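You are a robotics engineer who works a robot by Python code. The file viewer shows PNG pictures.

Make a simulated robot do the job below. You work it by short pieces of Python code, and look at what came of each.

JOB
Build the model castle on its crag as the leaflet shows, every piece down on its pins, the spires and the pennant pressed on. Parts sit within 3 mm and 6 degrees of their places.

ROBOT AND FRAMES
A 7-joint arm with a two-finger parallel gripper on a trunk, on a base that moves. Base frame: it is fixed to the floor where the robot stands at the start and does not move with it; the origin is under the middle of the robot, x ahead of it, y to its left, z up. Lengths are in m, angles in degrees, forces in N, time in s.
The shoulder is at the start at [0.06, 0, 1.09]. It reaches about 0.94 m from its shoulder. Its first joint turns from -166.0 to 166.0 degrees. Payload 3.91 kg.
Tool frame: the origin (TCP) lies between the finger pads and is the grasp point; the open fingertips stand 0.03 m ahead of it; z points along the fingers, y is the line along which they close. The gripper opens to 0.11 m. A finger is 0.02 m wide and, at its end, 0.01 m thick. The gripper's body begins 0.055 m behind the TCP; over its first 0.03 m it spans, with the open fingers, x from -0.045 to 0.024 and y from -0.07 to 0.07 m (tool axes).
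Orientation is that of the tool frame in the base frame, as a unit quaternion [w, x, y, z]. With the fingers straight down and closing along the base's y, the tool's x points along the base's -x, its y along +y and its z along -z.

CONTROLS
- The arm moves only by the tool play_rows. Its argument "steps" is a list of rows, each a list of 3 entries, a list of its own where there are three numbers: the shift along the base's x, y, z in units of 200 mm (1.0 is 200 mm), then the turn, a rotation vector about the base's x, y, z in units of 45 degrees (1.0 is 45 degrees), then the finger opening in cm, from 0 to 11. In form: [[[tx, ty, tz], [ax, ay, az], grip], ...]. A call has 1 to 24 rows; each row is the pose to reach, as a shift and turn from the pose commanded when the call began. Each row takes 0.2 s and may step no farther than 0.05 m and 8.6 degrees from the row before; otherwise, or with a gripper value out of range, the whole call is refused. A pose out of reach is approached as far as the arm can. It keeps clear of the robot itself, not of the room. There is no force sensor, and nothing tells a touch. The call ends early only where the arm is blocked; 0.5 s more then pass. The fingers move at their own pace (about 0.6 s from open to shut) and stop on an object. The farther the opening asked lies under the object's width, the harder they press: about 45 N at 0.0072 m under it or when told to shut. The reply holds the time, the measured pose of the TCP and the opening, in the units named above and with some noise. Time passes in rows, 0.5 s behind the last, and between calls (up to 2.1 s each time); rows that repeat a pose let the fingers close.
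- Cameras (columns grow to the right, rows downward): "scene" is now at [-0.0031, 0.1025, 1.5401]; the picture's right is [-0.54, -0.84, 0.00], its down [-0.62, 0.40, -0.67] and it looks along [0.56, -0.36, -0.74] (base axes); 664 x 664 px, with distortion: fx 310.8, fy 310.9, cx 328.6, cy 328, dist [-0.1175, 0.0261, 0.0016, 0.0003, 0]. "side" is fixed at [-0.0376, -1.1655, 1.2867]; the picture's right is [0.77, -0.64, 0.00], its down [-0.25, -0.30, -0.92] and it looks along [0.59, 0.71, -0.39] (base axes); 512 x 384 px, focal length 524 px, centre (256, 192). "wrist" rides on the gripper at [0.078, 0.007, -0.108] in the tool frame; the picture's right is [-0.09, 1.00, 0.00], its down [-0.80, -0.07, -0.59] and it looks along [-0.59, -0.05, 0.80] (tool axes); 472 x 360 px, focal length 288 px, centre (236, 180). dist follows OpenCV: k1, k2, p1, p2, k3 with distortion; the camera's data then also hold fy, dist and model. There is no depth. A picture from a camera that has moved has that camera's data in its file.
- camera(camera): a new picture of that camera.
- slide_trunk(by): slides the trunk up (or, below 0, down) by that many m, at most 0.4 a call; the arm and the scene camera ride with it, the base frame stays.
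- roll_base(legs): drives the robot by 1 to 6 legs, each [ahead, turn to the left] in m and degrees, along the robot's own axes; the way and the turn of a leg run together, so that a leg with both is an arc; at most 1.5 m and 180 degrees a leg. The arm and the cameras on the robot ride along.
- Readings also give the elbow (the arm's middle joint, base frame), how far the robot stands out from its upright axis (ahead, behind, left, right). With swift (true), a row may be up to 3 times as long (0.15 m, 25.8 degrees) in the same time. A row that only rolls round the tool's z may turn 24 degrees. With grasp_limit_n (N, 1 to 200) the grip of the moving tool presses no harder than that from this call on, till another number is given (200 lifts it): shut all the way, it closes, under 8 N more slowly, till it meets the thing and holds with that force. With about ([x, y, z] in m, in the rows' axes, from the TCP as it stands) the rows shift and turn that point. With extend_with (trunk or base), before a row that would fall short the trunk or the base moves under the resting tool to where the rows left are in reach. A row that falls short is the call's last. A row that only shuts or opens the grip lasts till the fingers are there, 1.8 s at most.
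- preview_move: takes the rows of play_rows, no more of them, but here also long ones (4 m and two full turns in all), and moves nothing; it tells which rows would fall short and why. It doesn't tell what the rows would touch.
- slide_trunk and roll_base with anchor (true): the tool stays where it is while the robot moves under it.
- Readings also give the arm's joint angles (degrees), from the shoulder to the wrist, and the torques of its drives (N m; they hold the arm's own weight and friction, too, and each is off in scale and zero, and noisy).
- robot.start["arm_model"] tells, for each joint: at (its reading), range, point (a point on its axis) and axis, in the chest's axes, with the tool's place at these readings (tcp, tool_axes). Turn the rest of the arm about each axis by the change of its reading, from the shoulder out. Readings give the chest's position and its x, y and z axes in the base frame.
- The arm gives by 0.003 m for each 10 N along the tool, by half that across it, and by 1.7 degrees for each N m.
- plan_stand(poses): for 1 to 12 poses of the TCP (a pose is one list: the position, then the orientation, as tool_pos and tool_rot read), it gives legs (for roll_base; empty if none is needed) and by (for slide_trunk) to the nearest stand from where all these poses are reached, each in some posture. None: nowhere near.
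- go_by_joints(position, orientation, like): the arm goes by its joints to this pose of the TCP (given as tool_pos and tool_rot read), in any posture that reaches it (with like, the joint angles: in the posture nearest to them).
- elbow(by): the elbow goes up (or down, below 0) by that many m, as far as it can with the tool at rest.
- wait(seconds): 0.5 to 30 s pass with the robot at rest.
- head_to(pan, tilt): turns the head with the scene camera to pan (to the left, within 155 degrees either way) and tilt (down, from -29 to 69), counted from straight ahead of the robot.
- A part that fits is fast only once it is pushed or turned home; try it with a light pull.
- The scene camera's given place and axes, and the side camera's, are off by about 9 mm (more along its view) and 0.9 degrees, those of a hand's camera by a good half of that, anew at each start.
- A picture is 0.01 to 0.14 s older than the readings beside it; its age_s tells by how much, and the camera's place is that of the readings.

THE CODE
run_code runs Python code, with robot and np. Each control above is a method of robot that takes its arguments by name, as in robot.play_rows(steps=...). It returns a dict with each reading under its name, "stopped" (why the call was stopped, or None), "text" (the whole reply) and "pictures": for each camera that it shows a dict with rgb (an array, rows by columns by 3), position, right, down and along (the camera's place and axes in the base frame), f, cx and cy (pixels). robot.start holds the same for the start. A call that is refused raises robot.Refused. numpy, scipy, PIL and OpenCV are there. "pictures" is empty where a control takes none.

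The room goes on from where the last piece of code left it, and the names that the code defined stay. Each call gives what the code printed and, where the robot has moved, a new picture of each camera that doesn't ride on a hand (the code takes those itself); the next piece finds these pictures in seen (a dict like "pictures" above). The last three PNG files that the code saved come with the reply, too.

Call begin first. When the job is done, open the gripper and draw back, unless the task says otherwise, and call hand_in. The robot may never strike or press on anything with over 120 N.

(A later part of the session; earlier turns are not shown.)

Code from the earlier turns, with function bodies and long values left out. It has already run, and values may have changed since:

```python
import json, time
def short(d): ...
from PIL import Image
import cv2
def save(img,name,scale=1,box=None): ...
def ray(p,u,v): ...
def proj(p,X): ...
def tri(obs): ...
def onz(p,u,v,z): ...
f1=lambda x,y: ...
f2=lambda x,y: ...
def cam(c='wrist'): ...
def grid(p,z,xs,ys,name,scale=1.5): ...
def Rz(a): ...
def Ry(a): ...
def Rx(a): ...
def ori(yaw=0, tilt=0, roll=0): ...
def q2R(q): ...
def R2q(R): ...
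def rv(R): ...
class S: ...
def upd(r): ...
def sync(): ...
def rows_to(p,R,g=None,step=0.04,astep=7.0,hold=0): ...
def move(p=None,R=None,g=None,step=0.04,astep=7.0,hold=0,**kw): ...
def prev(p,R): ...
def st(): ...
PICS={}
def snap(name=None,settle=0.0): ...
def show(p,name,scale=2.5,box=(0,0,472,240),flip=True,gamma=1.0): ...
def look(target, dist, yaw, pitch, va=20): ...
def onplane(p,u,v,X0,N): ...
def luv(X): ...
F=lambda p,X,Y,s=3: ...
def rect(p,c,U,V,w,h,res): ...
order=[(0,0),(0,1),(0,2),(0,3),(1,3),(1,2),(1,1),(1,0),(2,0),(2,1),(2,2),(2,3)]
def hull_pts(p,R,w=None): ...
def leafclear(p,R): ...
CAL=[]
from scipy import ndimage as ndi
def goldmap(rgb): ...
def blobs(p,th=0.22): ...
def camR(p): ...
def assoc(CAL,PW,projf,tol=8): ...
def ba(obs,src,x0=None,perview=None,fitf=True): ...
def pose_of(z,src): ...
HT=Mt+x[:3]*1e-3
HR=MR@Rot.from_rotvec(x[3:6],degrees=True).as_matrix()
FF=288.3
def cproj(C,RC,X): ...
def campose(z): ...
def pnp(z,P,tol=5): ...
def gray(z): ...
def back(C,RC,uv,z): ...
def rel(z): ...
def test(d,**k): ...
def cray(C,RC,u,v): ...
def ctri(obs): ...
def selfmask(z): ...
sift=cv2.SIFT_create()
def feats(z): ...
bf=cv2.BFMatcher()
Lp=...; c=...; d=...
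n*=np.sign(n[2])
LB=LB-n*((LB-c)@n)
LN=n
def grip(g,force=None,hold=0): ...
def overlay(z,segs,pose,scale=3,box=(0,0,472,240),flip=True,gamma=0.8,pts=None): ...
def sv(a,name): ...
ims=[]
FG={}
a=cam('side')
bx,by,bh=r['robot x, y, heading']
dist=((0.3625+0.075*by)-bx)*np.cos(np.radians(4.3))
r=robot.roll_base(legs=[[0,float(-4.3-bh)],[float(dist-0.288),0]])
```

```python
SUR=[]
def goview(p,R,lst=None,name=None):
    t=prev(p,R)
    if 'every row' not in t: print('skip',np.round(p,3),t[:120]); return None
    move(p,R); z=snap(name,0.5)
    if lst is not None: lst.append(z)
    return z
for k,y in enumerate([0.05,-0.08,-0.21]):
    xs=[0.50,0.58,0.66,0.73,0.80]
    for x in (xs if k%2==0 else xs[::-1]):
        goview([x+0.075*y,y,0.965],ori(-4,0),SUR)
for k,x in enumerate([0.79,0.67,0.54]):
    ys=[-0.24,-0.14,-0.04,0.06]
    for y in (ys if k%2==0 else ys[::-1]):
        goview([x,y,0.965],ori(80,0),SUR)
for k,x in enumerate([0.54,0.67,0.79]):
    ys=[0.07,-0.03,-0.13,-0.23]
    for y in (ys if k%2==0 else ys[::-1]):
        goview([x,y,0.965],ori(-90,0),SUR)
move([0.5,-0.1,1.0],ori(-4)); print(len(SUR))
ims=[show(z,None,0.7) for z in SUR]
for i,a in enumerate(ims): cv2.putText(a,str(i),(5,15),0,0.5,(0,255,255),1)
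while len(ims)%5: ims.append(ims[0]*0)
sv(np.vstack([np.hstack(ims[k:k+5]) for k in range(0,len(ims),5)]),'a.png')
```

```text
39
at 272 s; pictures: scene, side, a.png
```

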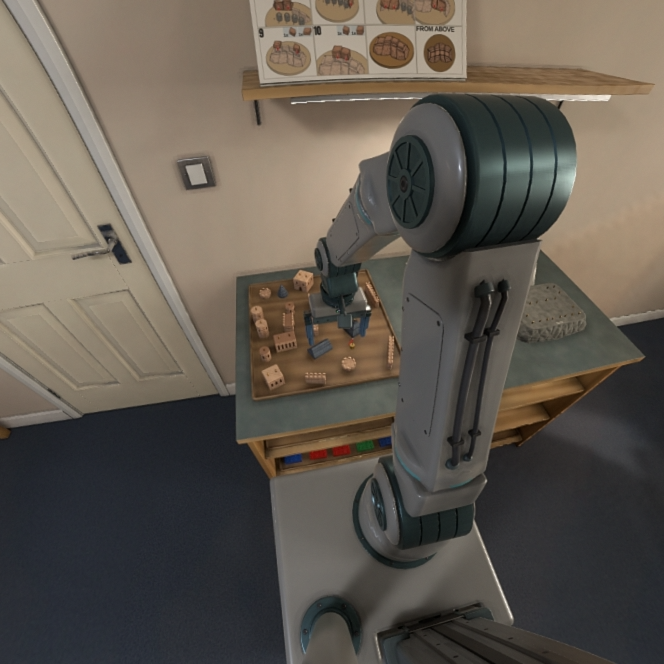

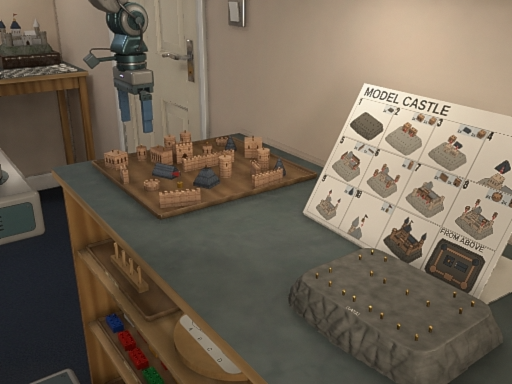

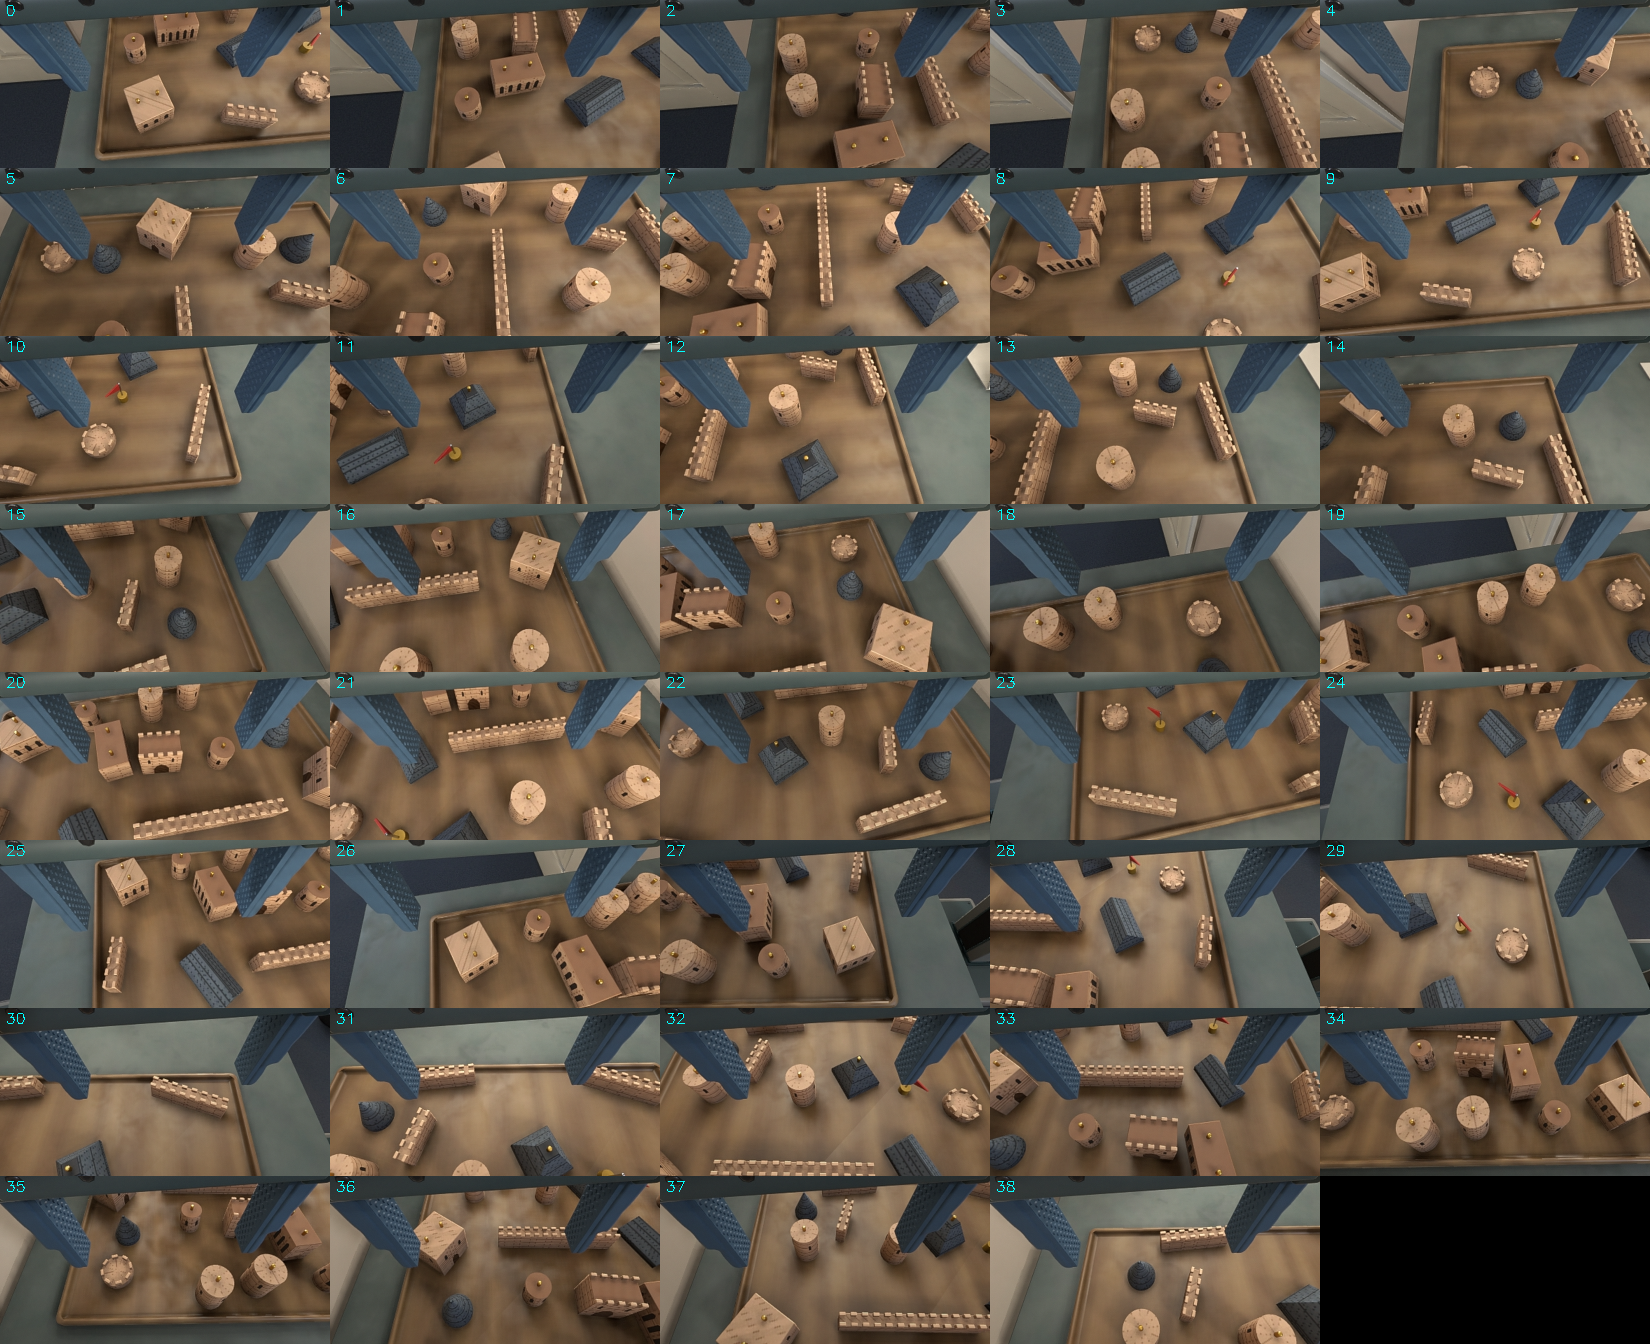

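```python
def crop(z,X,half=36,scale=5,pose=None,gamma=0.7,segs=[],pts=None):
    pose=pose or z.get('pose') or campose(z)
    u,v=cproj(*pose,X)[0]; u=int(np.clip(u,half,472-half)); v=int(np.clip(v,half,360-half))
    return overlay(z,segs,pose,scale,(u-half,v-half,u+half,v+half),True,gamma,pts)
def mpx(i,X,Y):  # montage px -> image px
    return 471.5-(X-330.4*(i%5))/0.7,239.5-(Y-168*(i//5))/0.7
def T3(*l): 
    X,e=ctri([(campose(SUR[i]),*mpx(i,X,Y)) for i,X,Y in l]); return np.round(X,4),np.abs(e).max().round(1)
print('keepU pins',T3((0,139,100),(26,466,936),(27,852,947)),T3((0,160,93),(26,475,955),(27,845,930)))
print('hall pins',T3((1,506,69),(20,108,727),(34,1520,1077)),T3((1,529,63),(20,110,755),(34,1517,1052)))
print('keepL pins',T3((5,156,211),(17,904,622)),T3((5,171,221),(17,901,648)))
print('tower',T3((12,783,396),(21,528,797),(32,800,1077)))
print('turret',T3((3,1217,86),(17,777,601),(36,537,1287)))
print('roofpin',T3((12,806,458),(22,775,744),(32,859,1059)))
rows=[]
for X,ids in [([0.585,-0.075,0.83],[1,8,9,24,28]),([0.675,-0.175,0.84],[11,12,22,23,32]),([0.825,-0.245,0.835],[13,14,15,22,31]),([0.60,-0.165,0.835],[10,11,23,24,28]),([0.53,-0.15,0.825],[9,10,23,28,32])]:
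    rows.append(np.hstack([crop(SUR[i],X,44,3.5) for i in ids]))
sv(np.vstack(rows),'a.png')
```

```text
keepU pins (array([0.5127, 0.0776, 0.8661]), np.float64(1.9)) (array([0.5173, 0.0563, 0.863 ]), np.float64(1.4))
hall pins (array([0.6226, 0.0346, 0.8676]), np.float64(5.2)) (array([0.6218, 0.0022, 0.8681]), np.float64(4.1))
keepL pins (array([ 0.8521, -0.0789,  0.8905]), np.float64(1.5)) (array([ 0.8454, -0.0954,  0.8756]), np.float64(2.7))
tower (array([ 0.6951, -0.1704,  0.8745]), np.float64(1.0))
turret (array([ 0.7452, -0.0181,  0.8628]), np.float64(4.4))
roofpin (array([ 0.6236, -0.1892,  0.8724]), np.float64(2.9))
at 272 s; pictures: a.png
```

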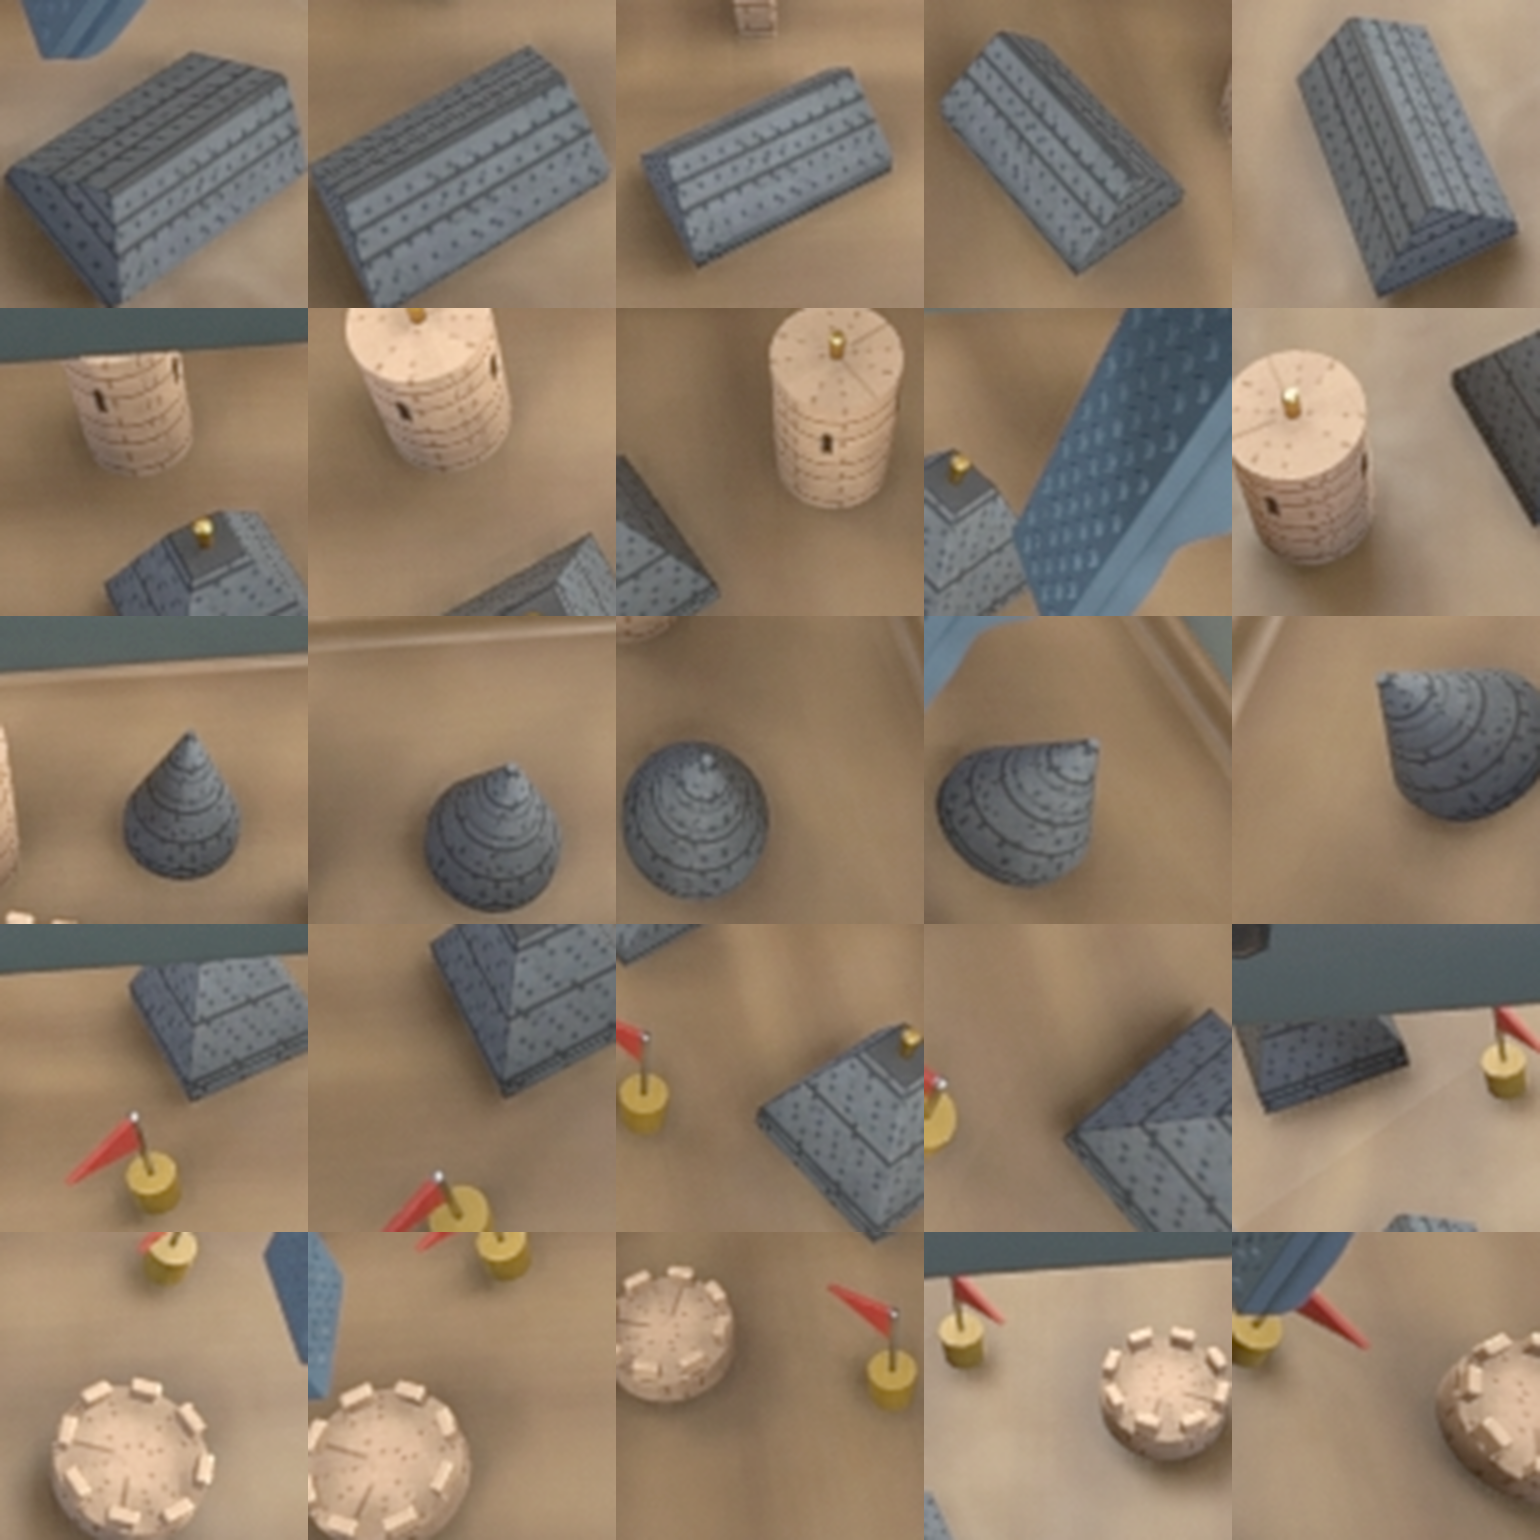

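```python
lib=r'''
import numpy as np, cv2
from scipy.spatial.transform import Rotation as Rot
from scipy import ndimage as ndi
# all model sizes in mm; prim=(kind,cx,cy,hx0,hy0,z0,hx1,hy1,z1,use_edges)
def B(lx,ly,z0,z1,lx1=None,ly1=None,cx=0,cy=0,e=1): return (0,cx,cy,lx/2,ly/2,z0,(lx if lx1 is None else lx1)/2,(ly if ly1 is None else ly1)/2,z1,e)
def Cy(r,z0,z1,r1=None,cx=0,cy=0,e=1): r1=r if r1 is None else r1; return (1,cx,cy,r,r,z0,r1,r1,z1,e)
def Pin(cx,cy,z,D): return (2,cx,cy,D['pr'],D['pr'],z,D['pr'],D['pr'],z+D['ph'],1)
# e: 0 occluder only, 1 all edges, 2 no top edges, 3 no bottom edges
def prims(t,D):
    g=lambda k:D[t+'.'+k]
    if t in('keepL','keepU','hall'): return [B(g('l'),g('w'),0,g('h')),Pin(-g('p'),0,g('h'),D),Pin(g('p'),0,g('h'),D)]
    if t=='hroof': return [B(g('l'),g('w'),0,g('s')),B(g('l'),g('w'),g('s'),g('h'),g('l1'),g('w1'),e=3)]
    if t=='kroof': return [B(g('l'),g('l'),0,g('s')),B(g('l'),g('l'),g('s'),g('h'),g('l1'),g('l1'),e=3),Pin(0,0,g('h'),D)]
    if t in('wallB','wallS','wallF','gate'):
        w,h=(g('w'),g('h')) if t=='gate' else (D['wall.w'],D['wall.h']); l=g('l'); n=int(g('n'))
        P=[B(l,w,0,h,e=2)]
        ml,mw,mh=D['m.l'],D['m.w'],D['m.h']; pit=g('pit')
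        for s in(-1,1):
            for i in range(n): P.append(B(ml,mw,h,h+mh,cx=(i-(n-1)/2)*pit,cy=s*(w/2-mw/2),e=4))
        return P
    if t in('tower','turret'): return [Cy(g('r'),0,g('h')),Pin(0,0,g('h'),D)]
    if t=='crown': return [Cy(g('r'),0,g('h'),e=1)]
    if t=='spire': return [Cy(g('r'),0,g('s')),Cy(g('r'),g('s'),g('h'),g('r1'),e=3)]
    if t=='pennant': return [Cy(g('r'),0,g('h')),Cy(1.0,g('h'),g('H'),e=0)]
    if t=='crag': return [Pin(u,v,0,D) for u,v in cragpins(D)]
def cragpins(D):
    a,b,c,d,V,s=[D['c.'+k] for k in('a','b','c','d','V','s')]
    L=[(k*u,-V) for k in(-1,1) for u in(a,b,c,d)]+[(k*a,m*s) for k in(-1,1) for m in(-1,1)]+[(k*u,V) for k in(-1,1) for u in(a,b)]
    return L+[(D['c.ku']+k*D['c.kp'],D['c.kv']) for k in(-1,1)]+[(D['c.hu']+k*D['c.hp'],D['c.hv']) for k in(-1,1)]
def loc(P,k,abc):
    Q=P[k]; c=abc[:,2]
    return np.stack([Q[:,1]+abc[:,0]*(Q[:,3]+(Q[:,6]-Q[:,3])*c),Q[:,2]+abc[:,1]*(Q[:,4]+(Q[:,7]-Q[:,4])*c),Q[:,5]+(Q[:,8]-Q[:,5])*c],1)
def planes(q,grow):
    kind,cx,cy,a0,b0,z0,a1,b1,z1,e=q; h=z1-z0
    if kind==0: N=np.array([[1,0,(a0-a1)/h],[-1,0,(a0-a1)/h],[0,1,(b0-b1)/h],[0,-1,(b0-b1)/h]]); d=np.array([a0,a0,b0,b0])
    else:
        n=20 if kind==1 else 8; t=np.arange(n)*2*np.pi/n; f=np.cos(np.pi/n) if grow<0 else 1
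        N=np.c_[np.cos(t),np.sin(t),np.full(n,f*(a0-a1)/h)]; d=np.full(n,a0*f)
    d=d+N@[cx,cy,z0]; nn=np.linalg.norm(N,axis=1); N=N/nn[:,None]; d=d/nn
    return np.vstack([N,[0,0,1],[0,0,-1]]),np.r_[d,z1,-z0]+grow
def hits(q,grow,o,X):
    N,d=planes(q,grow); den=(X-o)@N.T; num=d-N@o
    with np.errstate(all='ignore'): t=num/den
    te=np.where(den<0,t,-np.inf).max(1); tx=np.where(den>0,t,np.inf).min(1)
    return (te<tx)&(te<1)&(tx>0)
def samples(P,o,ds):
    K=[];A=[];A2=[];ID=[]; eid=0
    def add(k,a,a2):
        nonlocal eid; K.append(np.full(len(a),k)); A.append(a); A2.append(a2); ID.append(np.full(len(a),eid)); eid+=1
    def line(k,p,q):
        p=np.array(p,float);q=np.array(q,float); L=np.linalg.norm(np.diff(loc(P,np.array([k,k]),np.array([p,q])),axis=0))
        if L<2.5: return
        m=min(1.2/L,0.5); n=max(1,int(round((L-2.4)/ds))+1); t=np.linspace(m,1-m,n) if n>1 else np.array([.5])
        add(k,p+t[:,None]*(q-p),p+(t[:,None]+1e-3)*(q-p))
    for k,q in enumerate(P):
        kind,cx,cy,a0,b0,z0,a1,b1,z1,e=q
        if e==0 or kind==2: continue
        lev={1:(0,1),2:(0,),3:(1,),4:(1,)}[int(e)]
        if kind==0:
            cs=[(1,1),(-1,1),(-1,-1),(1,-1)]
            for i in range(4):
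                if e!=4: line(k,cs[i]+(0,),cs[i]+(1,))
                for c in lev: line(k,cs[i]+(c,),cs[(i+1)%4]+(c,))
        else:
            for c in lev:
                r=(a0,a1)[c]
                if r<3: continue
                n=int(2*np.pi*r/ds); t=np.arange(n)*2*np.pi/n
                add(k,np.c_[np.cos(t),np.sin(t),np.full(n,c)],np.c_[np.cos(t+1e-3),np.sin(t+1e-3),np.full(n,c)])
            dx,dy=o[0]-cx,o[1]-cy; rho=np.hypot(dx,dy); rc=a0+(a1-a0)*(o[2]-z0)/(z1-z0)
            if abs(rc)<rho*0.97:
                for s in(-1,1):
                    ph=np.arctan2(dy,dx)+s*np.arccos(rc/rho); line(k,(np.cos(ph),np.sin(ph),0),(np.cos(ph),np.sin(ph),1))
    if not K: return np.zeros(0,int),np.zeros((0,3)),np.zeros((0,3)),np.zeros(0,int)
    return np.concatenate(K),np.vstack(A),np.vstack(A2),np.concatenate(ID)
def fingerprims(w):
    w=w*1e3; P=[]
    for s in(-1,1):
        P.append(B(20,10,0,30,cy=s*(w/2+5))); P.append(B(20,16,-55,6,cy=s*(w/2+8)))
    return P
'''
open('lib.py','w').write(lib); exec(lib)
D={'pr':2.0,'ph':7.5,'keepL.l':46,'keepL.w':46,'keepL.h':46,'keepL.p':11,'keepU.l':42,'keepU.w':42,'keepU.h':40,'keepU.p':11,'hall.l':60,'hall.w':34,'hall.h':38,'hall.p':17,
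'hroof.l':62,'hroof.w':36,'hroof.s':7,'hroof.h':24,'hroof.l1':58,'hroof.w1':3,'kroof.l':44,'kroof.s':7,'kroof.h':42,'kroof.l1':13,
'wall.w':12,'wall.h':32,'wallB.l':150,'wallB.n':13,'wallB.pit':12,'wallS.l':90,'wallS.n':8,'wallS.pit':12,'wallF.l':50,'wallF.n':5,'wallF.pit':11,'gate.l':46,'gate.w':27,'gate.h':44,'gate.n':5,'gate.pit':10,'m.l':5,'m.w':3,'m.h':5,
'tower.r':16,'tower.h':50,'turret.r':13,'turret.h':36,'crown.r':18,'crown.h':12,'spire.r':16,'spire.s':8,'spire.h':45,'spire.r1':1.5,'pennant.r':6.5,'pennant.h':12,'pennant.H':40,
'c.a':92.2,'c.b':63.6,'c.c':35.5,'c.d':15,'c.V':62.2,'c.s':33.6,'c.ku':-33,'c.kv':10,'c.kp':13,'c.hu':38,'c.hv':11,'c.hp':18}
ZT=0.818
def at(i,X,Y,h): return back(*campose(SUR[i]),np.array(mpx(i,X,Y)),ZT+h*1e-3)[0]
class Part:
    def __init__(s,t,p,yaw): s.t=t; s.p=np.array(p,float); s.R=Rz(yaw); s.held=False
    @property
    def yaw(s): return np.degrees(np.arctan2(s.R[1,0],s.R[0,0]))
PT={}
def two(name,t,i,a,b,h):
    A,Bq=at(i,*a,h),at(i,*b,h); c=(A+Bq)/2; d=Bq-A; PT[name]=Part(t,[c[0],c[1],ZT],np.degrees(np.arctan2(d[1],d[0]))); print(name,np.round(c,3),round(np.linalg.norm(d)*1e3,1),round(PT[name].yaw))
def one(name,t,i,a,h):
    c=at(i,*a,h); PT[name]=Part(t,[c[0],c[1],ZT],0); print(name,np.round(c,3))
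two('keepU','keepU',0,(139,100),(160,93),45); two('hall','hall',1,(506,69),(529,63),43); two('keepL','keepL',5,(156,211),(171,221),51)
two('hroof','hroof',8,(1125,282),(1170,260),24); two('wallB','wallB',7,(826,301),(821,187),36); two('wallS1','wallS',10,(190,459),(205,385),36)
two('wallS2','wallS',22,(860,826),(944,796),36); two('wallF1','wallF',9,(1421,292),(1470,299),36); two('wallF2','wallF',14,(1475,466),(1524,473),36)
two('gate','gate',20,(138,745),(181,745),48)
one('towerA','tower',12,(783,396),55); one('towerB','tower',14,(1458,417),55); one('towerC','tower',2,(801,90),55); one('towerD','tower',2,(791,46),55)
one('turret1','turret',3,(1217,86),41); one('turret2','turret',1,(466,98),41); one('crown1','crown',10,(98,437),15); one('crown2','crown',4,(1485,79),15)
one('spire1','spire',14,(1512,426),8); one('spire2','spire',4,(1529,85),8); one('pennant','pennant',11,(454,453),10); one('kroof','kroof',12,(806,458),47); PT['kroof'].R=Rz(35)
def segs_of(parts,C):
    out=[]
    for pt in parts:
        P=np.array(prims(pt.t,D)); o=(C-pt.p)@pt.R*1e3
        k,a,a2,ID=samples(P,o,1.5)
        if len(k)==0: continue
        X=loc(P,k,a); vis=np.ones(len(X),bool)
        for q in P: vis&=~hits(q,-0.2,o,X)
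        out.append(pt.p+X[vis]@pt.R.T*1e-3)
    return np.vstack(out)
def vpose(z): return (z['p']+z['R']@HT,z['R']@HR) if 'p' in z else campose(z)
def draw(z,parts,scale=2.5,box=(0,0,472,240),gamma=0.8,col=(0,255,0)):
    C,RC=vpose(z); a=show(z,None,scale,box,False,gamma).copy(); X=segs_of(parts,C); X=X[((X-C)@RC)[:,2]>0.02]
    uv=(cproj(C,RC,X)-box[:2]+0.5)*scale-0.5
    for u,v in uv[(np.abs(uv)<4000).all(1)]: cv2.circle(a,(int(u*16),int(v*16)),11,col,-1,cv2.LINE_AA,4)
    return np.ascontiguousarray(a[::-1,::-1])
sv(np.vstack([draw(SUR[i],PT.values()) for i in (1,13)]),'a.png')
```

```text
keepU [0.516 0.067 0.863] 23.5 -80
hall [0.625 0.016 0.861] 29.1 -83
keepL [ 0.86  -0.087  0.869] 23.5 -138
hroof [ 0.585 -0.071  0.842] 57.9 -73
wallB [ 0.707 -0.083  0.854] 153.7 -7
wallS1 [ 0.507 -0.254  0.854] 96.7 -25
wallS2 [ 0.733 -0.288  0.854] 93.8 1
wallF1 [ 0.482 -0.035  0.854] 52.0 -107
wallF2 [ 0.755 -0.219  0.854] 49.4 -107
gate [ 0.674 -0.001  0.866] 48.9 -16
towerA [ 0.696 -0.17   0.873]
towerB [ 0.81  -0.184  0.873]
towerC [0.679 0.075 0.873]
towerD [0.736 0.082 0.873]
turret1 [ 0.747 -0.019  0.859]
turret2 [0.597 0.08  0.859]
crown1 [ 0.512 -0.132  0.833]
crown2 [0.849 0.046 0.833]
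spire1 [ 0.808 -0.248  0.826]
spire2 [ 0.834 -0.009  0.826]
pennant [ 0.568 -0.161  0.828]
kroof [ 0.626 -0.188  0.865]
at 272 s; pictures: a.png
```

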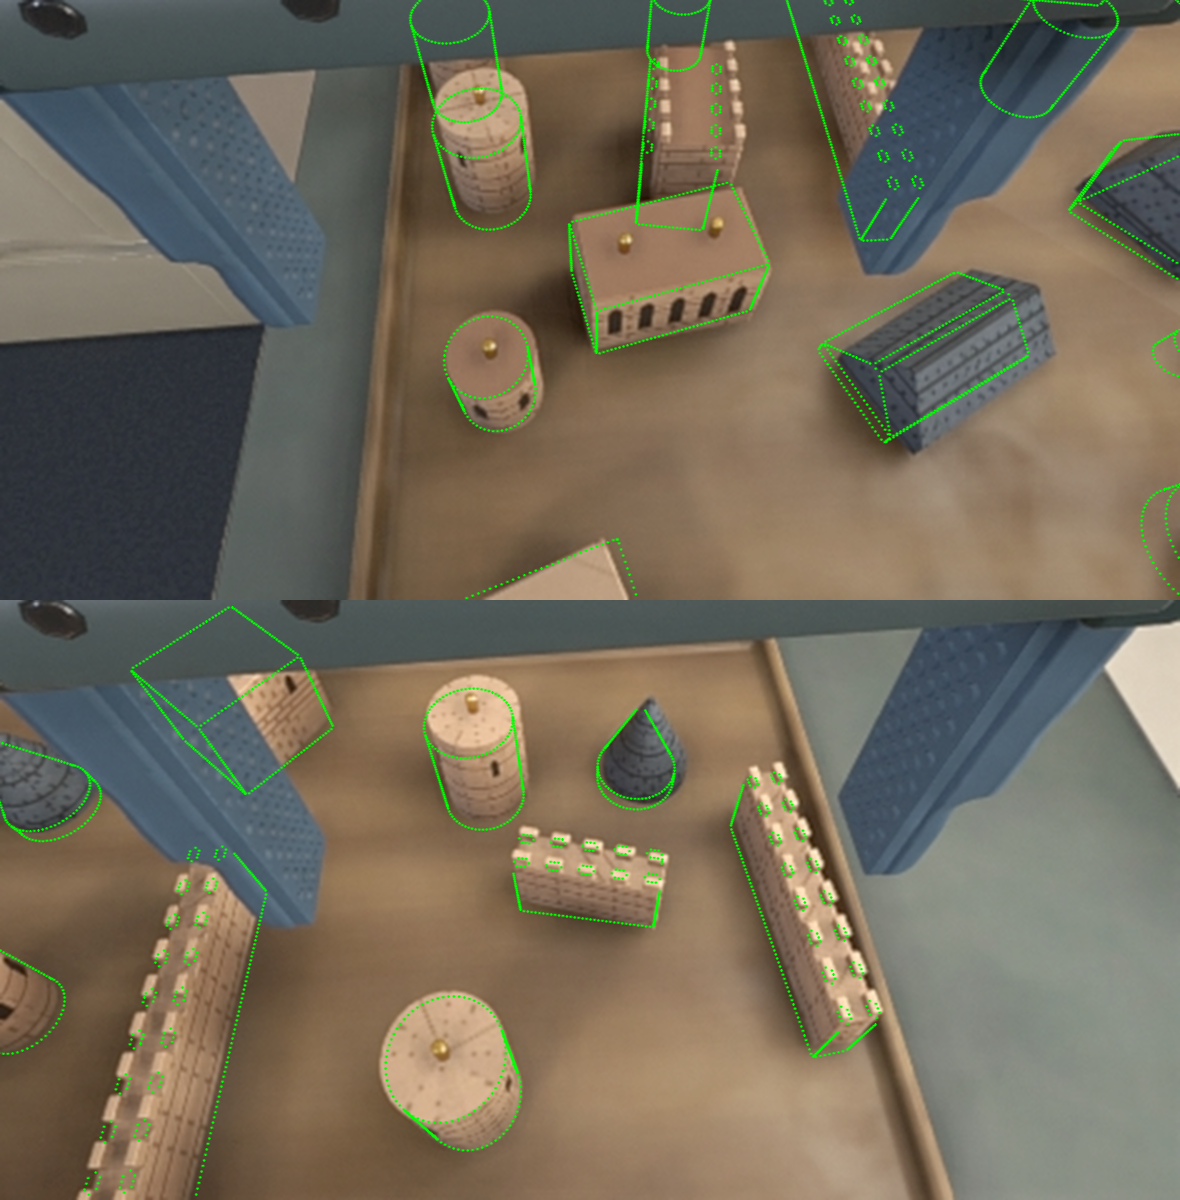

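```python
lib2=r'''
def prep(z):
    if 'G' in z: return z['G']
    a=z['rgb'].astype(np.float32); Y=a@np.array([.3,.59,.11],np.float32)
    Yc=cv2.morphologyEx(Y,cv2.MORPH_CLOSE,cv2.getStructuringElement(cv2.MORPH_CROSS,(3,3)))
    s=a.sum(2)+40
    ch=[Yc,(a[...,0]-a[...,1])/s*700,(a[...,1]-a[...,2])/s*700]; sg=[0.7,1.0,1.0]
    z['G']=np.stack([ndi.gaussian_filter(c,s_,order=o) for c,s_ in zip(ch,sg) for o in((0,1),(1,0))],-1).astype(np.float32)
    z['gold']=goldmap(z['rgb']).astype(np.float32)
    return z['G']
def samp(G,U):
    sh=U.shape[:-1]; U=U.reshape(-1,2)
    return np.stack([ndi.map_coordinates(G[...,c],[U[:,1],U[:,0]],order=1,mode='nearest') for c in range(G.shape[-1])],-1).reshape(sh+(-1,))
def init_view(z):
    if 'p' not in z:
        z['p0'],z['R0']=pose_of(z,'avg'); z['p'],z['R']=z['p0'].copy(),z['R0'].copy()
    return z
def wpose(pt,z):
    return (z['p']+z['R']@pt.p,z['R']@pt.R) if pt.held else (pt.p,pt.R)
def inimg(uv,m=3): return (uv[:,0]>m)&(uv[:,0]<471-m)&(uv[:,1]>m)&(uv[:,1]<227-uv[:,0]*(30/472)-m)
def occluded(X,z,parts,PP,me=None,grow=-0.2):
    C,RC=vpose(z); occ=np.zeros(len(X),bool); d=X-C; L=np.linalg.norm(d,axis=1); d=d/L[:,None]
    for pt in parts:
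        if pt.t=='crag': continue
        p,R=wpose(pt,z); P=PP[pt.t]; h=P[:,8].max(); rad=np.sqrt(P[0,3]**2+P[0,4]**2+h*h/4)*1e-3+0.002; c=p+R[:,2]*h/2e3-C
        idx=np.where((np.linalg.norm(np.cross(d,c),axis=1)<rad)&~occ)[0]
        if len(idx)==0: continue
        o=(C-p)@R*1e3; Xl=(X[idx]-p)@R*1e3; oc=np.zeros(len(idx),bool)
        for q in P: oc|=hits(q,-0.2 if pt is me else grow,o,Xl)
        occ[idx]|=oc
    o=HT*1e3; Xl=(X-z['p'])@z['R']*1e3
    for q in fingerprims(z['w']): occ|=hits(np.array(q),1.2,o,Xl)
    return occ
def collect(z,parts,use,PP,ds=2.0):
    C,RC=vpose(z); out=[]
    for pt in use:
        if pt.t=='crag': continue
        p,R=wpose(pt,z); P=PP[pt.t]; c=(p-C)@RC
        if c[2]<0.03 or abs(c[0])>0.82*c[2]+0.1 or c[1]<-0.63*c[2]-0.1 or c[1]>0.15*c[2]+0.1: continue
        k,a,a2,ID=samples(P,(C-p)@R*1e3,ds)
        X=p+loc(P,k,a)@R.T*1e-3; uv=cproj(C,RC,X); m=inimg(uv)
        if m.sum()<3: continue
        k,a,a2,ID,X,uv=k[m],a[m],a2[m],ID[m],X[m],uv[m]; m=~occluded(X,z,parts,PP,pt)
        if m.sum()<3: continue
        k,a,a2,ID,X,uv=k[m],a[m],a2[m],ID[m],X[m],uv[m]
        t=cproj(C,RC,p+loc(P,k,a2)@R.T*1e-3)-uv; t/=np.linalg.norm(t,axis=1)[:,None]+1e-12
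        out.append(dict(pt=pt,k=k,a=a,ID=ID,uv=uv,t=t,n=np.c_[-t[:,1],t[:,0]],X=X))
    return out
def strength(z,uv,t,n,offs,tang=(-1.5,0,1.5)):
    U=uv[:,None,None,:]+offs[None,:,None,None]*n[:,None,None,:]+np.array(tang)[None,None,:,None]*t[:,None,None,:]
    g=samp(prep(z),U).mean(2).reshape(len(uv),len(offs),3,2)
    return np.linalg.norm(np.einsum('nocd,nd->noc',g,n),axis=2)
def measure(z,e,Rs):
    offs=np.arange(-Rs,Rs+0.01,0.25); s=strength(z,e['uv'],e['t'],e['n'],offs)
    pk=np.zeros_like(s,bool); pk[:,1:-1]=(s[:,1:-1]>=s[:,:-2])&(s[:,1:-1]>s[:,2:])
    sc=s*pk*np.exp(-0.5*(offs/(0.7*Rs))**2); j=sc.argmax(1); i=np.arange(len(j)); ok=sc[i,j]>0; j=np.clip(j,1,len(offs)-2)
    a,b,c=s[i,j-1],s[i,j],s[i,j+1]; d=offs[j]+0.25*np.clip(0.5*(a-c)/np.minimum(a-2*b+c,-1e-6),-1,1)
    return d,b*ok
def pinobs(z,parts,use,PP,Rs):
    C,RC=vpose(z); prep(z); m=z['gold']; out=[]
    for pt in use:
        p,R=wpose(pt,z); P=PP[pt.t]
        for k in np.where(P[:,0]==2)[0]:
            a=np.array([[0,0,D['pz']]]); X=p+loc(P,np.array([k]),a)@R.T*1e-3; dep=((X-C)@RC)[0,2]
            if dep<0.03: continue
            uv=cproj(C,RC,X); rp=FF*0.002/dep
            if not inimg(uv,rp*2+2)[0]: continue
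            t=np.arange(6)*np.pi/3; ring=np.vstack([np.c_[1.6*np.cos(t),1.6*np.sin(t),np.full(6,c)] for c in(0.08,1.1)])
            if occluded(p+loc(P,np.full(12,k),ring)@R.T*1e-3,z,parts,PP,pt).sum()>0: continue
            ax=cproj(C,RC,p+loc(P,np.array([k,k]),np.array([[0,0,.1],[0,0,.85]]))@R.T*1e-3)-uv
            c=uv[0].copy(); good=False; W=int(rp*3+Rs+6); u0,v0=int(c[0]),int(c[1]); ua,va=max(0,u0-W),max(0,v0-W)
            mm=m[va:v0+W+1,ua:u0+W+1]; vv,uu=np.mgrid[va:va+mm.shape[0],ua:ua+mm.shape[1]]; Q=np.stack([uu,vv],-1).astype(float)
            for it in range(4):
                A,Bq=c+ax[0],c+ax[1]; e=Bq-A; s=np.clip(((Q-A)@e)/max(e@e,1e-6),0,1); dd=np.linalg.norm(Q-A-s[...,None]*e,axis=-1)
                ex=Rs if it==0 else 0
                ins=dd<rp+1.8+ex; rg=(dd>=rp+1.8+ex)&(dd<rp+3.5+ex)
                if rg.sum()<8 or ins.sum()<8: break
                bg=np.median(mm[rg]); top=np.percentile(mm[dd<rp+ex],85 if it else 97)
                if top-bg<0.07: break
                w=np.clip((mm-bg-0.2*(top-bg))/(0.5*(top-bg)),0,1)*ins
                if w.sum()<4: break
                c=(Q*w[...,None]).sum((0,1))/w.sum(); good=it==3; sp=np.percentile(mm[rg],90)-np.percentile(mm[rg],10)
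            if good and np.linalg.norm(c-uv[0])<Rs+1.5 and sp<0.45*(top-bg): out.append((pt,k,a,X[0],uv[0],c))
    return out
def solve(views,parts,free,dims=(),sched=(4,3,2,1.5,1.5),use=None,sv_=(0.7,0.12),zshare=False,verbose=True,dsig=5,camfree=True,ds=2.0,pinsig=0.25):
    # free: {part:(6 sigmas mm/deg; 0 = fixed)}
    use=parts if use is None else use; dims=list(dims); fl=list(free); nv=len(views); o1=6*nv; o2=o1+6*len(fl); N=o2+len(dims)+1
    for z in views: init_view(z)
    st0={pt:(pt.p.copy(),pt.R.copy()) for pt in fl}; D0=dict(D); zacc=0; types={pt.t for pt in parts}
    for Rs in sched:
        PP={t:np.array(prims(t,D),float) for t in types}; dP={}
        for i,dn in enumerate(dims):
            D2=dict(D); D2[dn]+=0.1
            for t in types:
                P2=np.array(prims(t,D2),float)
                if np.abs(P2-PP[t]).max()>0: dP.setdefault(t,[]).append((i,P2))
        blocks=[]
        for vi,z in enumerate(views):
            C,RC=vpose(z)
            def add(pt,k,a,X,n,d,w,kind):
                p,R=wpose(pt,z); c=(X-C)@RC; g=(np.c_[n[:,0],n[:,1],-(n[:,0]*c[:,0]+n[:,1]*c[:,1])/c[:,2]]*(FF/c[:,2])[:,None])@RC.T*1e-3
                cols=[];J=[]; rad=np.pi/180*1e3
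                if not pt.held: cols+=list(range(6*vi,6*vi+6)); J.append(np.c_[-g,-np.cross(X-z['p'],g)*rad])
                if pt in free:
                    j=o1+6*fl.index(pt); cols+=list(range(j,j+6)); T=z['R'] if pt.held else np.eye(3); J.append(np.c_[g@T,np.cross(X-p,g)@T*rad])
                    if zshare and not pt.held: cols.append(N-1); J.append(g[:,2:3])
                for i,P2 in dP.get(pt.t,[]):
                    cols.append(o2+i); J.append((((loc(P2,k,a)-loc(PP[pt.t],k,a))@R.T*10)*g).sum(1)[:,None])
                if cols: blocks.append((np.array(cols),np.hstack(J),d,w,pt,kind,vi))
            for e in collect(z,parts,use,PP,ds):
                d,s=measure(z,e,Rs); cnt=np.bincount(e['ID'])[e['ID']]; cnt=np.minimum(cnt,12); cnt=np.where(PP[e['pt'].t][e['k'],9]==4,6,cnt)
                w=np.clip((s-3)/12,0,1)/(0.3**2*(1+cnt/3)); add(e['pt'],e['k'],e['a'],e['X'],e['n'],d,w,'e')
            for pt,k,a,X,uv,c in pinobs(z,parts,use,PP,Rs):
                add(pt,np.array([k,k]),np.vstack([a,a]),np.array([X,X]),np.eye(2),c-uv,np.full(2,1/(pinsig*(1 if pt.t=='crag' else 1.4))**2),'p')
        pw=np.zeros(N); pr=np.zeros(N)
        for vi,z in enumerate(views):
            sp,sr=z.get('sig',sv_) if camfree else (1e-4,1e-5)
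            pw[6*vi:6*vi+6]=[1/sp**2]*3+[1/sr**2]*3; pr[6*vi:6*vi+6]=np.r_[(z['p0']-z['p'])*1e3,rv(z['R0']@z['R'].T)]
        for i,pt in enumerate(fl):
            j=o1+6*i; pw[j:j+6]=1/np.maximum(np.array(free[pt],float),1e-5)**2; pr[j:j+6]=np.r_[(st0[pt][0]-pt.p)*1e3+([0,0,zacc] if not pt.held else 0),rv(st0[pt][1]@pt.R.T)]
        for i,dn in enumerate(dims): pw[o2+i]=1/dsig**2; pr[o2+i]=D0[dn]-D[dn]
        pw[-1]=1/25; x=np.zeros(N)
        for it in range(4):
            H=np.diag(pw); b=pw*pr; cs=max(0.35,Rs*0.3) if it>0 else Rs*0.6
            for cols,J,d,w,pt,kind,vi in blocks:
                r=d-J@x[cols]; ww=w/(1+(r/(cs*(1 if kind=='e' else 1.5)))**2); H[np.ix_(cols,cols)]+=J.T@(J*ww[:,None]); b[cols]+=J.T@(ww*d)
            x=np.linalg.solve(H,b)
        ex=lambda v:Rot.from_rotvec(v,degrees=True).as_matrix()
        for vi,z in enumerate(views): z['p']=z['p']+x[6*vi:6*vi+3]*1e-3; z['R']=ex(x[6*vi+3:6*vi+6])@z['R']
        for i,pt in enumerate(fl):
            j=o1+6*i; pt.p=pt.p+x[j:j+3]*1e-3; pt.R=ex(x[j+3:j+6])@pt.R
            if zshare and not pt.held: pt.p[2]+=x[-1]*1e-3
        zacc+=x[-1] if zshare else 0
        for i,dn in enumerate(dims): D[dn]+=x[o2+i]
    Cv=np.linalg.inv(H); sd=np.sqrt(np.diag(Cv)); stat={}
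    for cols,J,d,w,pt,kind,vi in blocks:
        r=(d-J@x[cols]); stat.setdefault((pt,kind),[]).append(np.where(w>0,np.abs(r),9))
    stat={k:np.concatenate(v) for k,v in stat.items()}
    return dict(sd=sd,Cv=Cv,stat=stat,o1=o1,o2=o2,fl=fl,dims=dims)
def report(res,names=None):
    for n,pt in PT.items():
        if names and n not in names: continue
        e=res['stat'].get((pt,'e')); q=res['stat'].get((pt,'p'))
        if e is None and q is None: continue
        s=res['sd'][res['o1']+6*res['fl'].index(pt):][:6].round(2) if pt in res['fl'] else ''
        print(n,np.round(pt.p*1e3,1),'yaw',round(pt.yaw,1),'' if e is None else f'edges {len(e)} in {np.mean(e<0.6):.2f}','' if q is None else f'pins {len(q)//2} med {np.median(q):.2f}',s)
def coarse(pt,views,parts,rng=10,step=1.0,yaws=(0,),zs=(0,)):
    PP={t:np.array(prims(t,D),float) for t in {q.t for q in parts}}; best=None; p0,R0_=pt.p.copy(),pt.R.copy()
    g=np.arange(-rng,rng+.01,step); dd=np.array([(a,b,c) for a in g for b in g for c in zs])*1e-3
    for yw in yaws:
        pt.R=Rz(yw)@R0_; sc=np.zeros(len(dd)); nn=0
        for z in views:
            init_view(z); C,RC=vpose(z); T=z['R'] if pt.held else np.eye(3)
            for e in collect(z,parts,[pt],PP,4.0):
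                U=cproj(C,RC,(e['X'][None]+(dd@T.T)[:,None]).reshape(-1,3)).reshape(len(dd),-1,2)
                gg=samp(prep(z),U).reshape(len(dd),-1,3,2); s=np.linalg.norm(np.einsum('dncx,nx->dnc',gg,e['n']),axis=2)
                sc+=np.minimum(s,25).sum(1); nn+=s.shape[1]
        if nn and (best is None or sc.max()/nn>best[0]): best=(sc.max()/nn,yw,dd[sc.argmax()])
    if best is None: pt.R=R0_; return None
    pt.p=p0+best[2]; pt.R=Rz(best[1])@R0_; return round(best[0],1),best[1],np.round(best[2]*1e3,1)
'''
open('lib2.py','w').write(lib2); exec(lib2); D['pz']=0.5
for z in SUR: init_view(z)
t0=time.time(); ALL=list(PT.values())
ROUND=('tower','turret','crown','spire','pennant')
for n,pt in PT.items():
    vs=sorted(SUR,key=lambda z:np.linalg.norm(cproj(*vpose(z),pt.p+[0,0,0.02])[0]-[236,100]))[:6]
    print(n,coarse(pt,vs,ALL,15,1.5,(0,) if pt.t in ROUND else (-12,-9,-6,-3,0,3,6,9,12)),end='; ')
print(time.time()-t0)
```

```text
keepU (np.float64(12.9), 6, array([-1.5,  1.5,  0. ])); hall (np.float64(7.4), -6, array([-4.5,  0. ,  0. ])); keepL (np.float64(8.7), 9, array([-1.5,  1.5,  0. ])); hroof (np.float64(10.5), 3, array([-4.5, -3. ,  0. ])); wallB (np.float64(11.1), 0, array([-4.5, -1.5,  0. ])); wallS1 (np.float64(11.8), 0, array([ 0., -3.,  0.])); wallS2 (np.float64(12.6), 0, array([ 1.5, -1.5,  0. ])); wallF1 (np.float64(10.2), 0, array([ 0. , -1.5,  0. ])); wallF2 (np.float64(11.6), -6, array([-3.,  0.,  0.])); gate (np.float64(7.6), 3, array([ 0., -6.,  0.])); towerA (np.float64(10.5), 0, array([-1.5, -1.5,  0. ])); towerB (np.float64(11.5), 0, array([-1.5, -3. ,  0. ])); towerC (np.float64(11.2), 0, array([ 3. , -1.5,  0. ])); towerD (np.float64(9.7), 0, array([ 1.5, -1.5,  0. ])); turret1 (np.float64(8.5), 0, array([-3., -3.,  0.])); turret2 (np.float64(8.5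), 0, array([-3., -3.,  0.])); crown1 (np.float64(9.9), 0, array([-7.5, -3. ,  0. ])); crown2 (np.float64(9.4), 0, array([-1.5, -1.5,  0. ])); spire1 (np.float64(13.7), 0, array([-1.5, -4.5,  0. ])); spire2 (np.float64(13.1), 0, array([-1.5, -1.5,  0. ])); pennant (np.float64(15.7), 0, array([-3., -3.,  0.])); kroof (np.float64(8.1), -12, array([-1.5,  0. ,  0. ])); 16.05529260635376
at 272 s; pictures: none, as the robot has not moved
```

```python
t0=time.time()
free={pt:(10,10,0,0,0,0 if pt.t in ROUND else 10) for pt in ALL}
dims=[k for k in D if not k.startswith('c.') and not k.endswith('.n') and k not in('pr','ph','pz','pennant.H')]
res=solve(SUR,ALL,free,dims,sched=(5,4,3,3,2,2),zshare=True,ds=3.0); report(res)
print({k:round(D[k],1) for k in dims}); print(time.time()-t0)
sv(np.vstack([draw(SUR[i],ALL) for i in (1,13)]),'a.png')
```

```text
keepU [514.7  68.1 826.4] yaw -75.2 edges 767 in 0.89  [0.15 0.17 0.   0.   0.   0.09]
hall [620.6  16.9 826.4] yaw -88.2 edges 1517 in 0.58 pins 1 med 0.76 [0.12 0.14 0.   0.   0.   0.08]
keepL [853.4 -88.7 826.4] yaw -129.1 edges 982 in 0.88  [0.2  0.13 0.   0.   0.   0.07]
hroof [580.1 -73.5 826.4] yaw -69.6 edges 2360 in 0.56  [0.12 0.12 0.   0.   0.   0.06]
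wallB [704.  -85.2 826.4] yaw -6.6 edges 2385 in 0.81  [0.14 0.12 0.   0.   0.   0.02]
wallS1 [ 506.5 -255.   826.4] yaw -24.8 edges 737 in 0.80  [0.17 0.19 0.   0.   0.   0.05]
wallS2 [ 733.4 -287.6  826.4] yaw 0.8 edges 934 in 0.88  [0.16 0.19 0.   0.   0.   0.05]
wallF1 [483.6 -36.6 826.4] yaw -107.2 edges 695 in 0.84  [0.16 0.15 0.   0.   0.   0.08]
wallF2 [ 752.4 -218.6  826.4] yaw -112.3 edges 1094 in 0.88  [0.15 0.16 0.   0.   0.   0.07]
gate [674.1  -5.3 826.4] yaw -11.0 edges 1301 in 0.63  [0.13 0.13 0.   0.   0.   0.07]
towerA [ 693.9 -171.   826.4] yaw 0.0 edges 994 in 0.83  [0.13 0.13 0.   0.   0.   0.  ]
towerB [ 807.  -186.7  826.4] yaw 0.0 edges 782 in 0.83 pins 2 med 0.32 [0.18 0.15 0.   0.   0.   0.  ]
towerC [681.6  72.4 826.4] yaw 0.0 edges 805 in 0.89  [0.14 0.16 0.   0.   0.   0.  ]
towerD [738.2  79.  826.4] yaw 0.0 edges 756 in 0.81  [0.15 0.16 0.   0.   0.   0.  ]
turret1 [744.2 -21.5 826.4] yaw 0.0 edges 921 in 0.60  [0.15 0.13 0.   0.   0.   0.  ]
turret2 [594.7  77.6 826.4] yaw 0.0 edges 577 in 0.62  [0.14 0.17 0.   0.   0.   0.  ]
crown1 [ 505.  -134.   826.4] yaw 0.0 edges 658 in 0.43  [0.15 0.14 0.   0.   0.   0.  ]
crown2 [843.7  44.2 826.4] yaw 0.0 edges 508 in 0.46  [0.21 0.17 0.   0.   0.   0.  ]
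spire1 [ 805.7 -250.6  826.4] yaw -0.0 edges 589 in 0.65  [0.19 0.18 0.   0.   0.   0.  ]
spire2 [832.6 -12.1 826.4] yaw -0.0 edges 847 in 0.62  [0.19 0.14 0.   0.   0.   0.  ]
pennant [ 563.4 -163.8  826.4] yaw -0.0 edges 299 in 0.64  [0.14 0.15 0.   0.   0.   0.  ]
kroof [ 623.9 -189.1  826.4] yaw 20.2 edges 2221 in 0.66  [0.12 0.14 0.   0.   0.   0.07]
{'keepL.l': np.float64(48.1), 'keepL.w': np.float64(48.3), 'keepL.h': np.float64(45.2), 'keepL.p': np.float64(11.0), 'keepU.l': np.float64(42.0), 'keepU.w': np.float64(42.0), 'keepU.h': np.float64(37.4), 'keepU.p': np.float64(11.0), 'hall.l': np.float64(58.3), 'hall.w': np.float64(31.8), 'hall.h': np.float64(29.8), 'hall.p': np.float64(16.6), 'hroof.l': np.float64(62.7), 'hroof.w': np.float64(37.6), 'hroof.s': np.float64(0.4), 'hroof.h': np.float64(14.7), 'hroof.l1': np.float64(65.5), 'hroof.w1': np.float64(4.7), 'kroof.l': np.float64(48.0), 'kroof.s': np.float64(1.5), 'kroof.h': np.float64(40.8), 'kroof.l1': np.float64(14.7), 'wall.w': np.float64(12.1), 'wall.h': np.float64(28.7), 'wallB.l': np.float64(148.7), 'wallB.pit': np.float64(12.0), 'wallS.l': np.float64(89.3), 'wallS.pit': np.float64(12.0), 'wallF.l': np.float64(49.0), 'wallF.pit': np.float64(11.0), 'gate.l': np.float64(46.2), 'gate.w': np.float64(27.9), 'gate.h': np.float64(46.7), 'gate.pit': np.float64(10.0), 'm.l': np.float64(5.0), 'm.w': np.float64(2.9), 'm.h': np.float64(4.4), 'tower.r': np.float64(16.0), 'tower.h': np.float64(49.2), 'turret.r': np.float64(13.5), 'turret.h': np.float64(26.0), 'crown.r': np.float64(18.3), 'crown.h': np.float64(13.1), 'spire.r': np.float64(17.3), 'spire.s': np.float64(3.2), 'spire.h': np.float64(45.0), 'spire.r1': np.float64(1.4), 'pennant.r': np.float64(6.3), 'pennant.h': np.float64(0.2)}
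15.494065999984741
at 272 s; pictures: a.png
```

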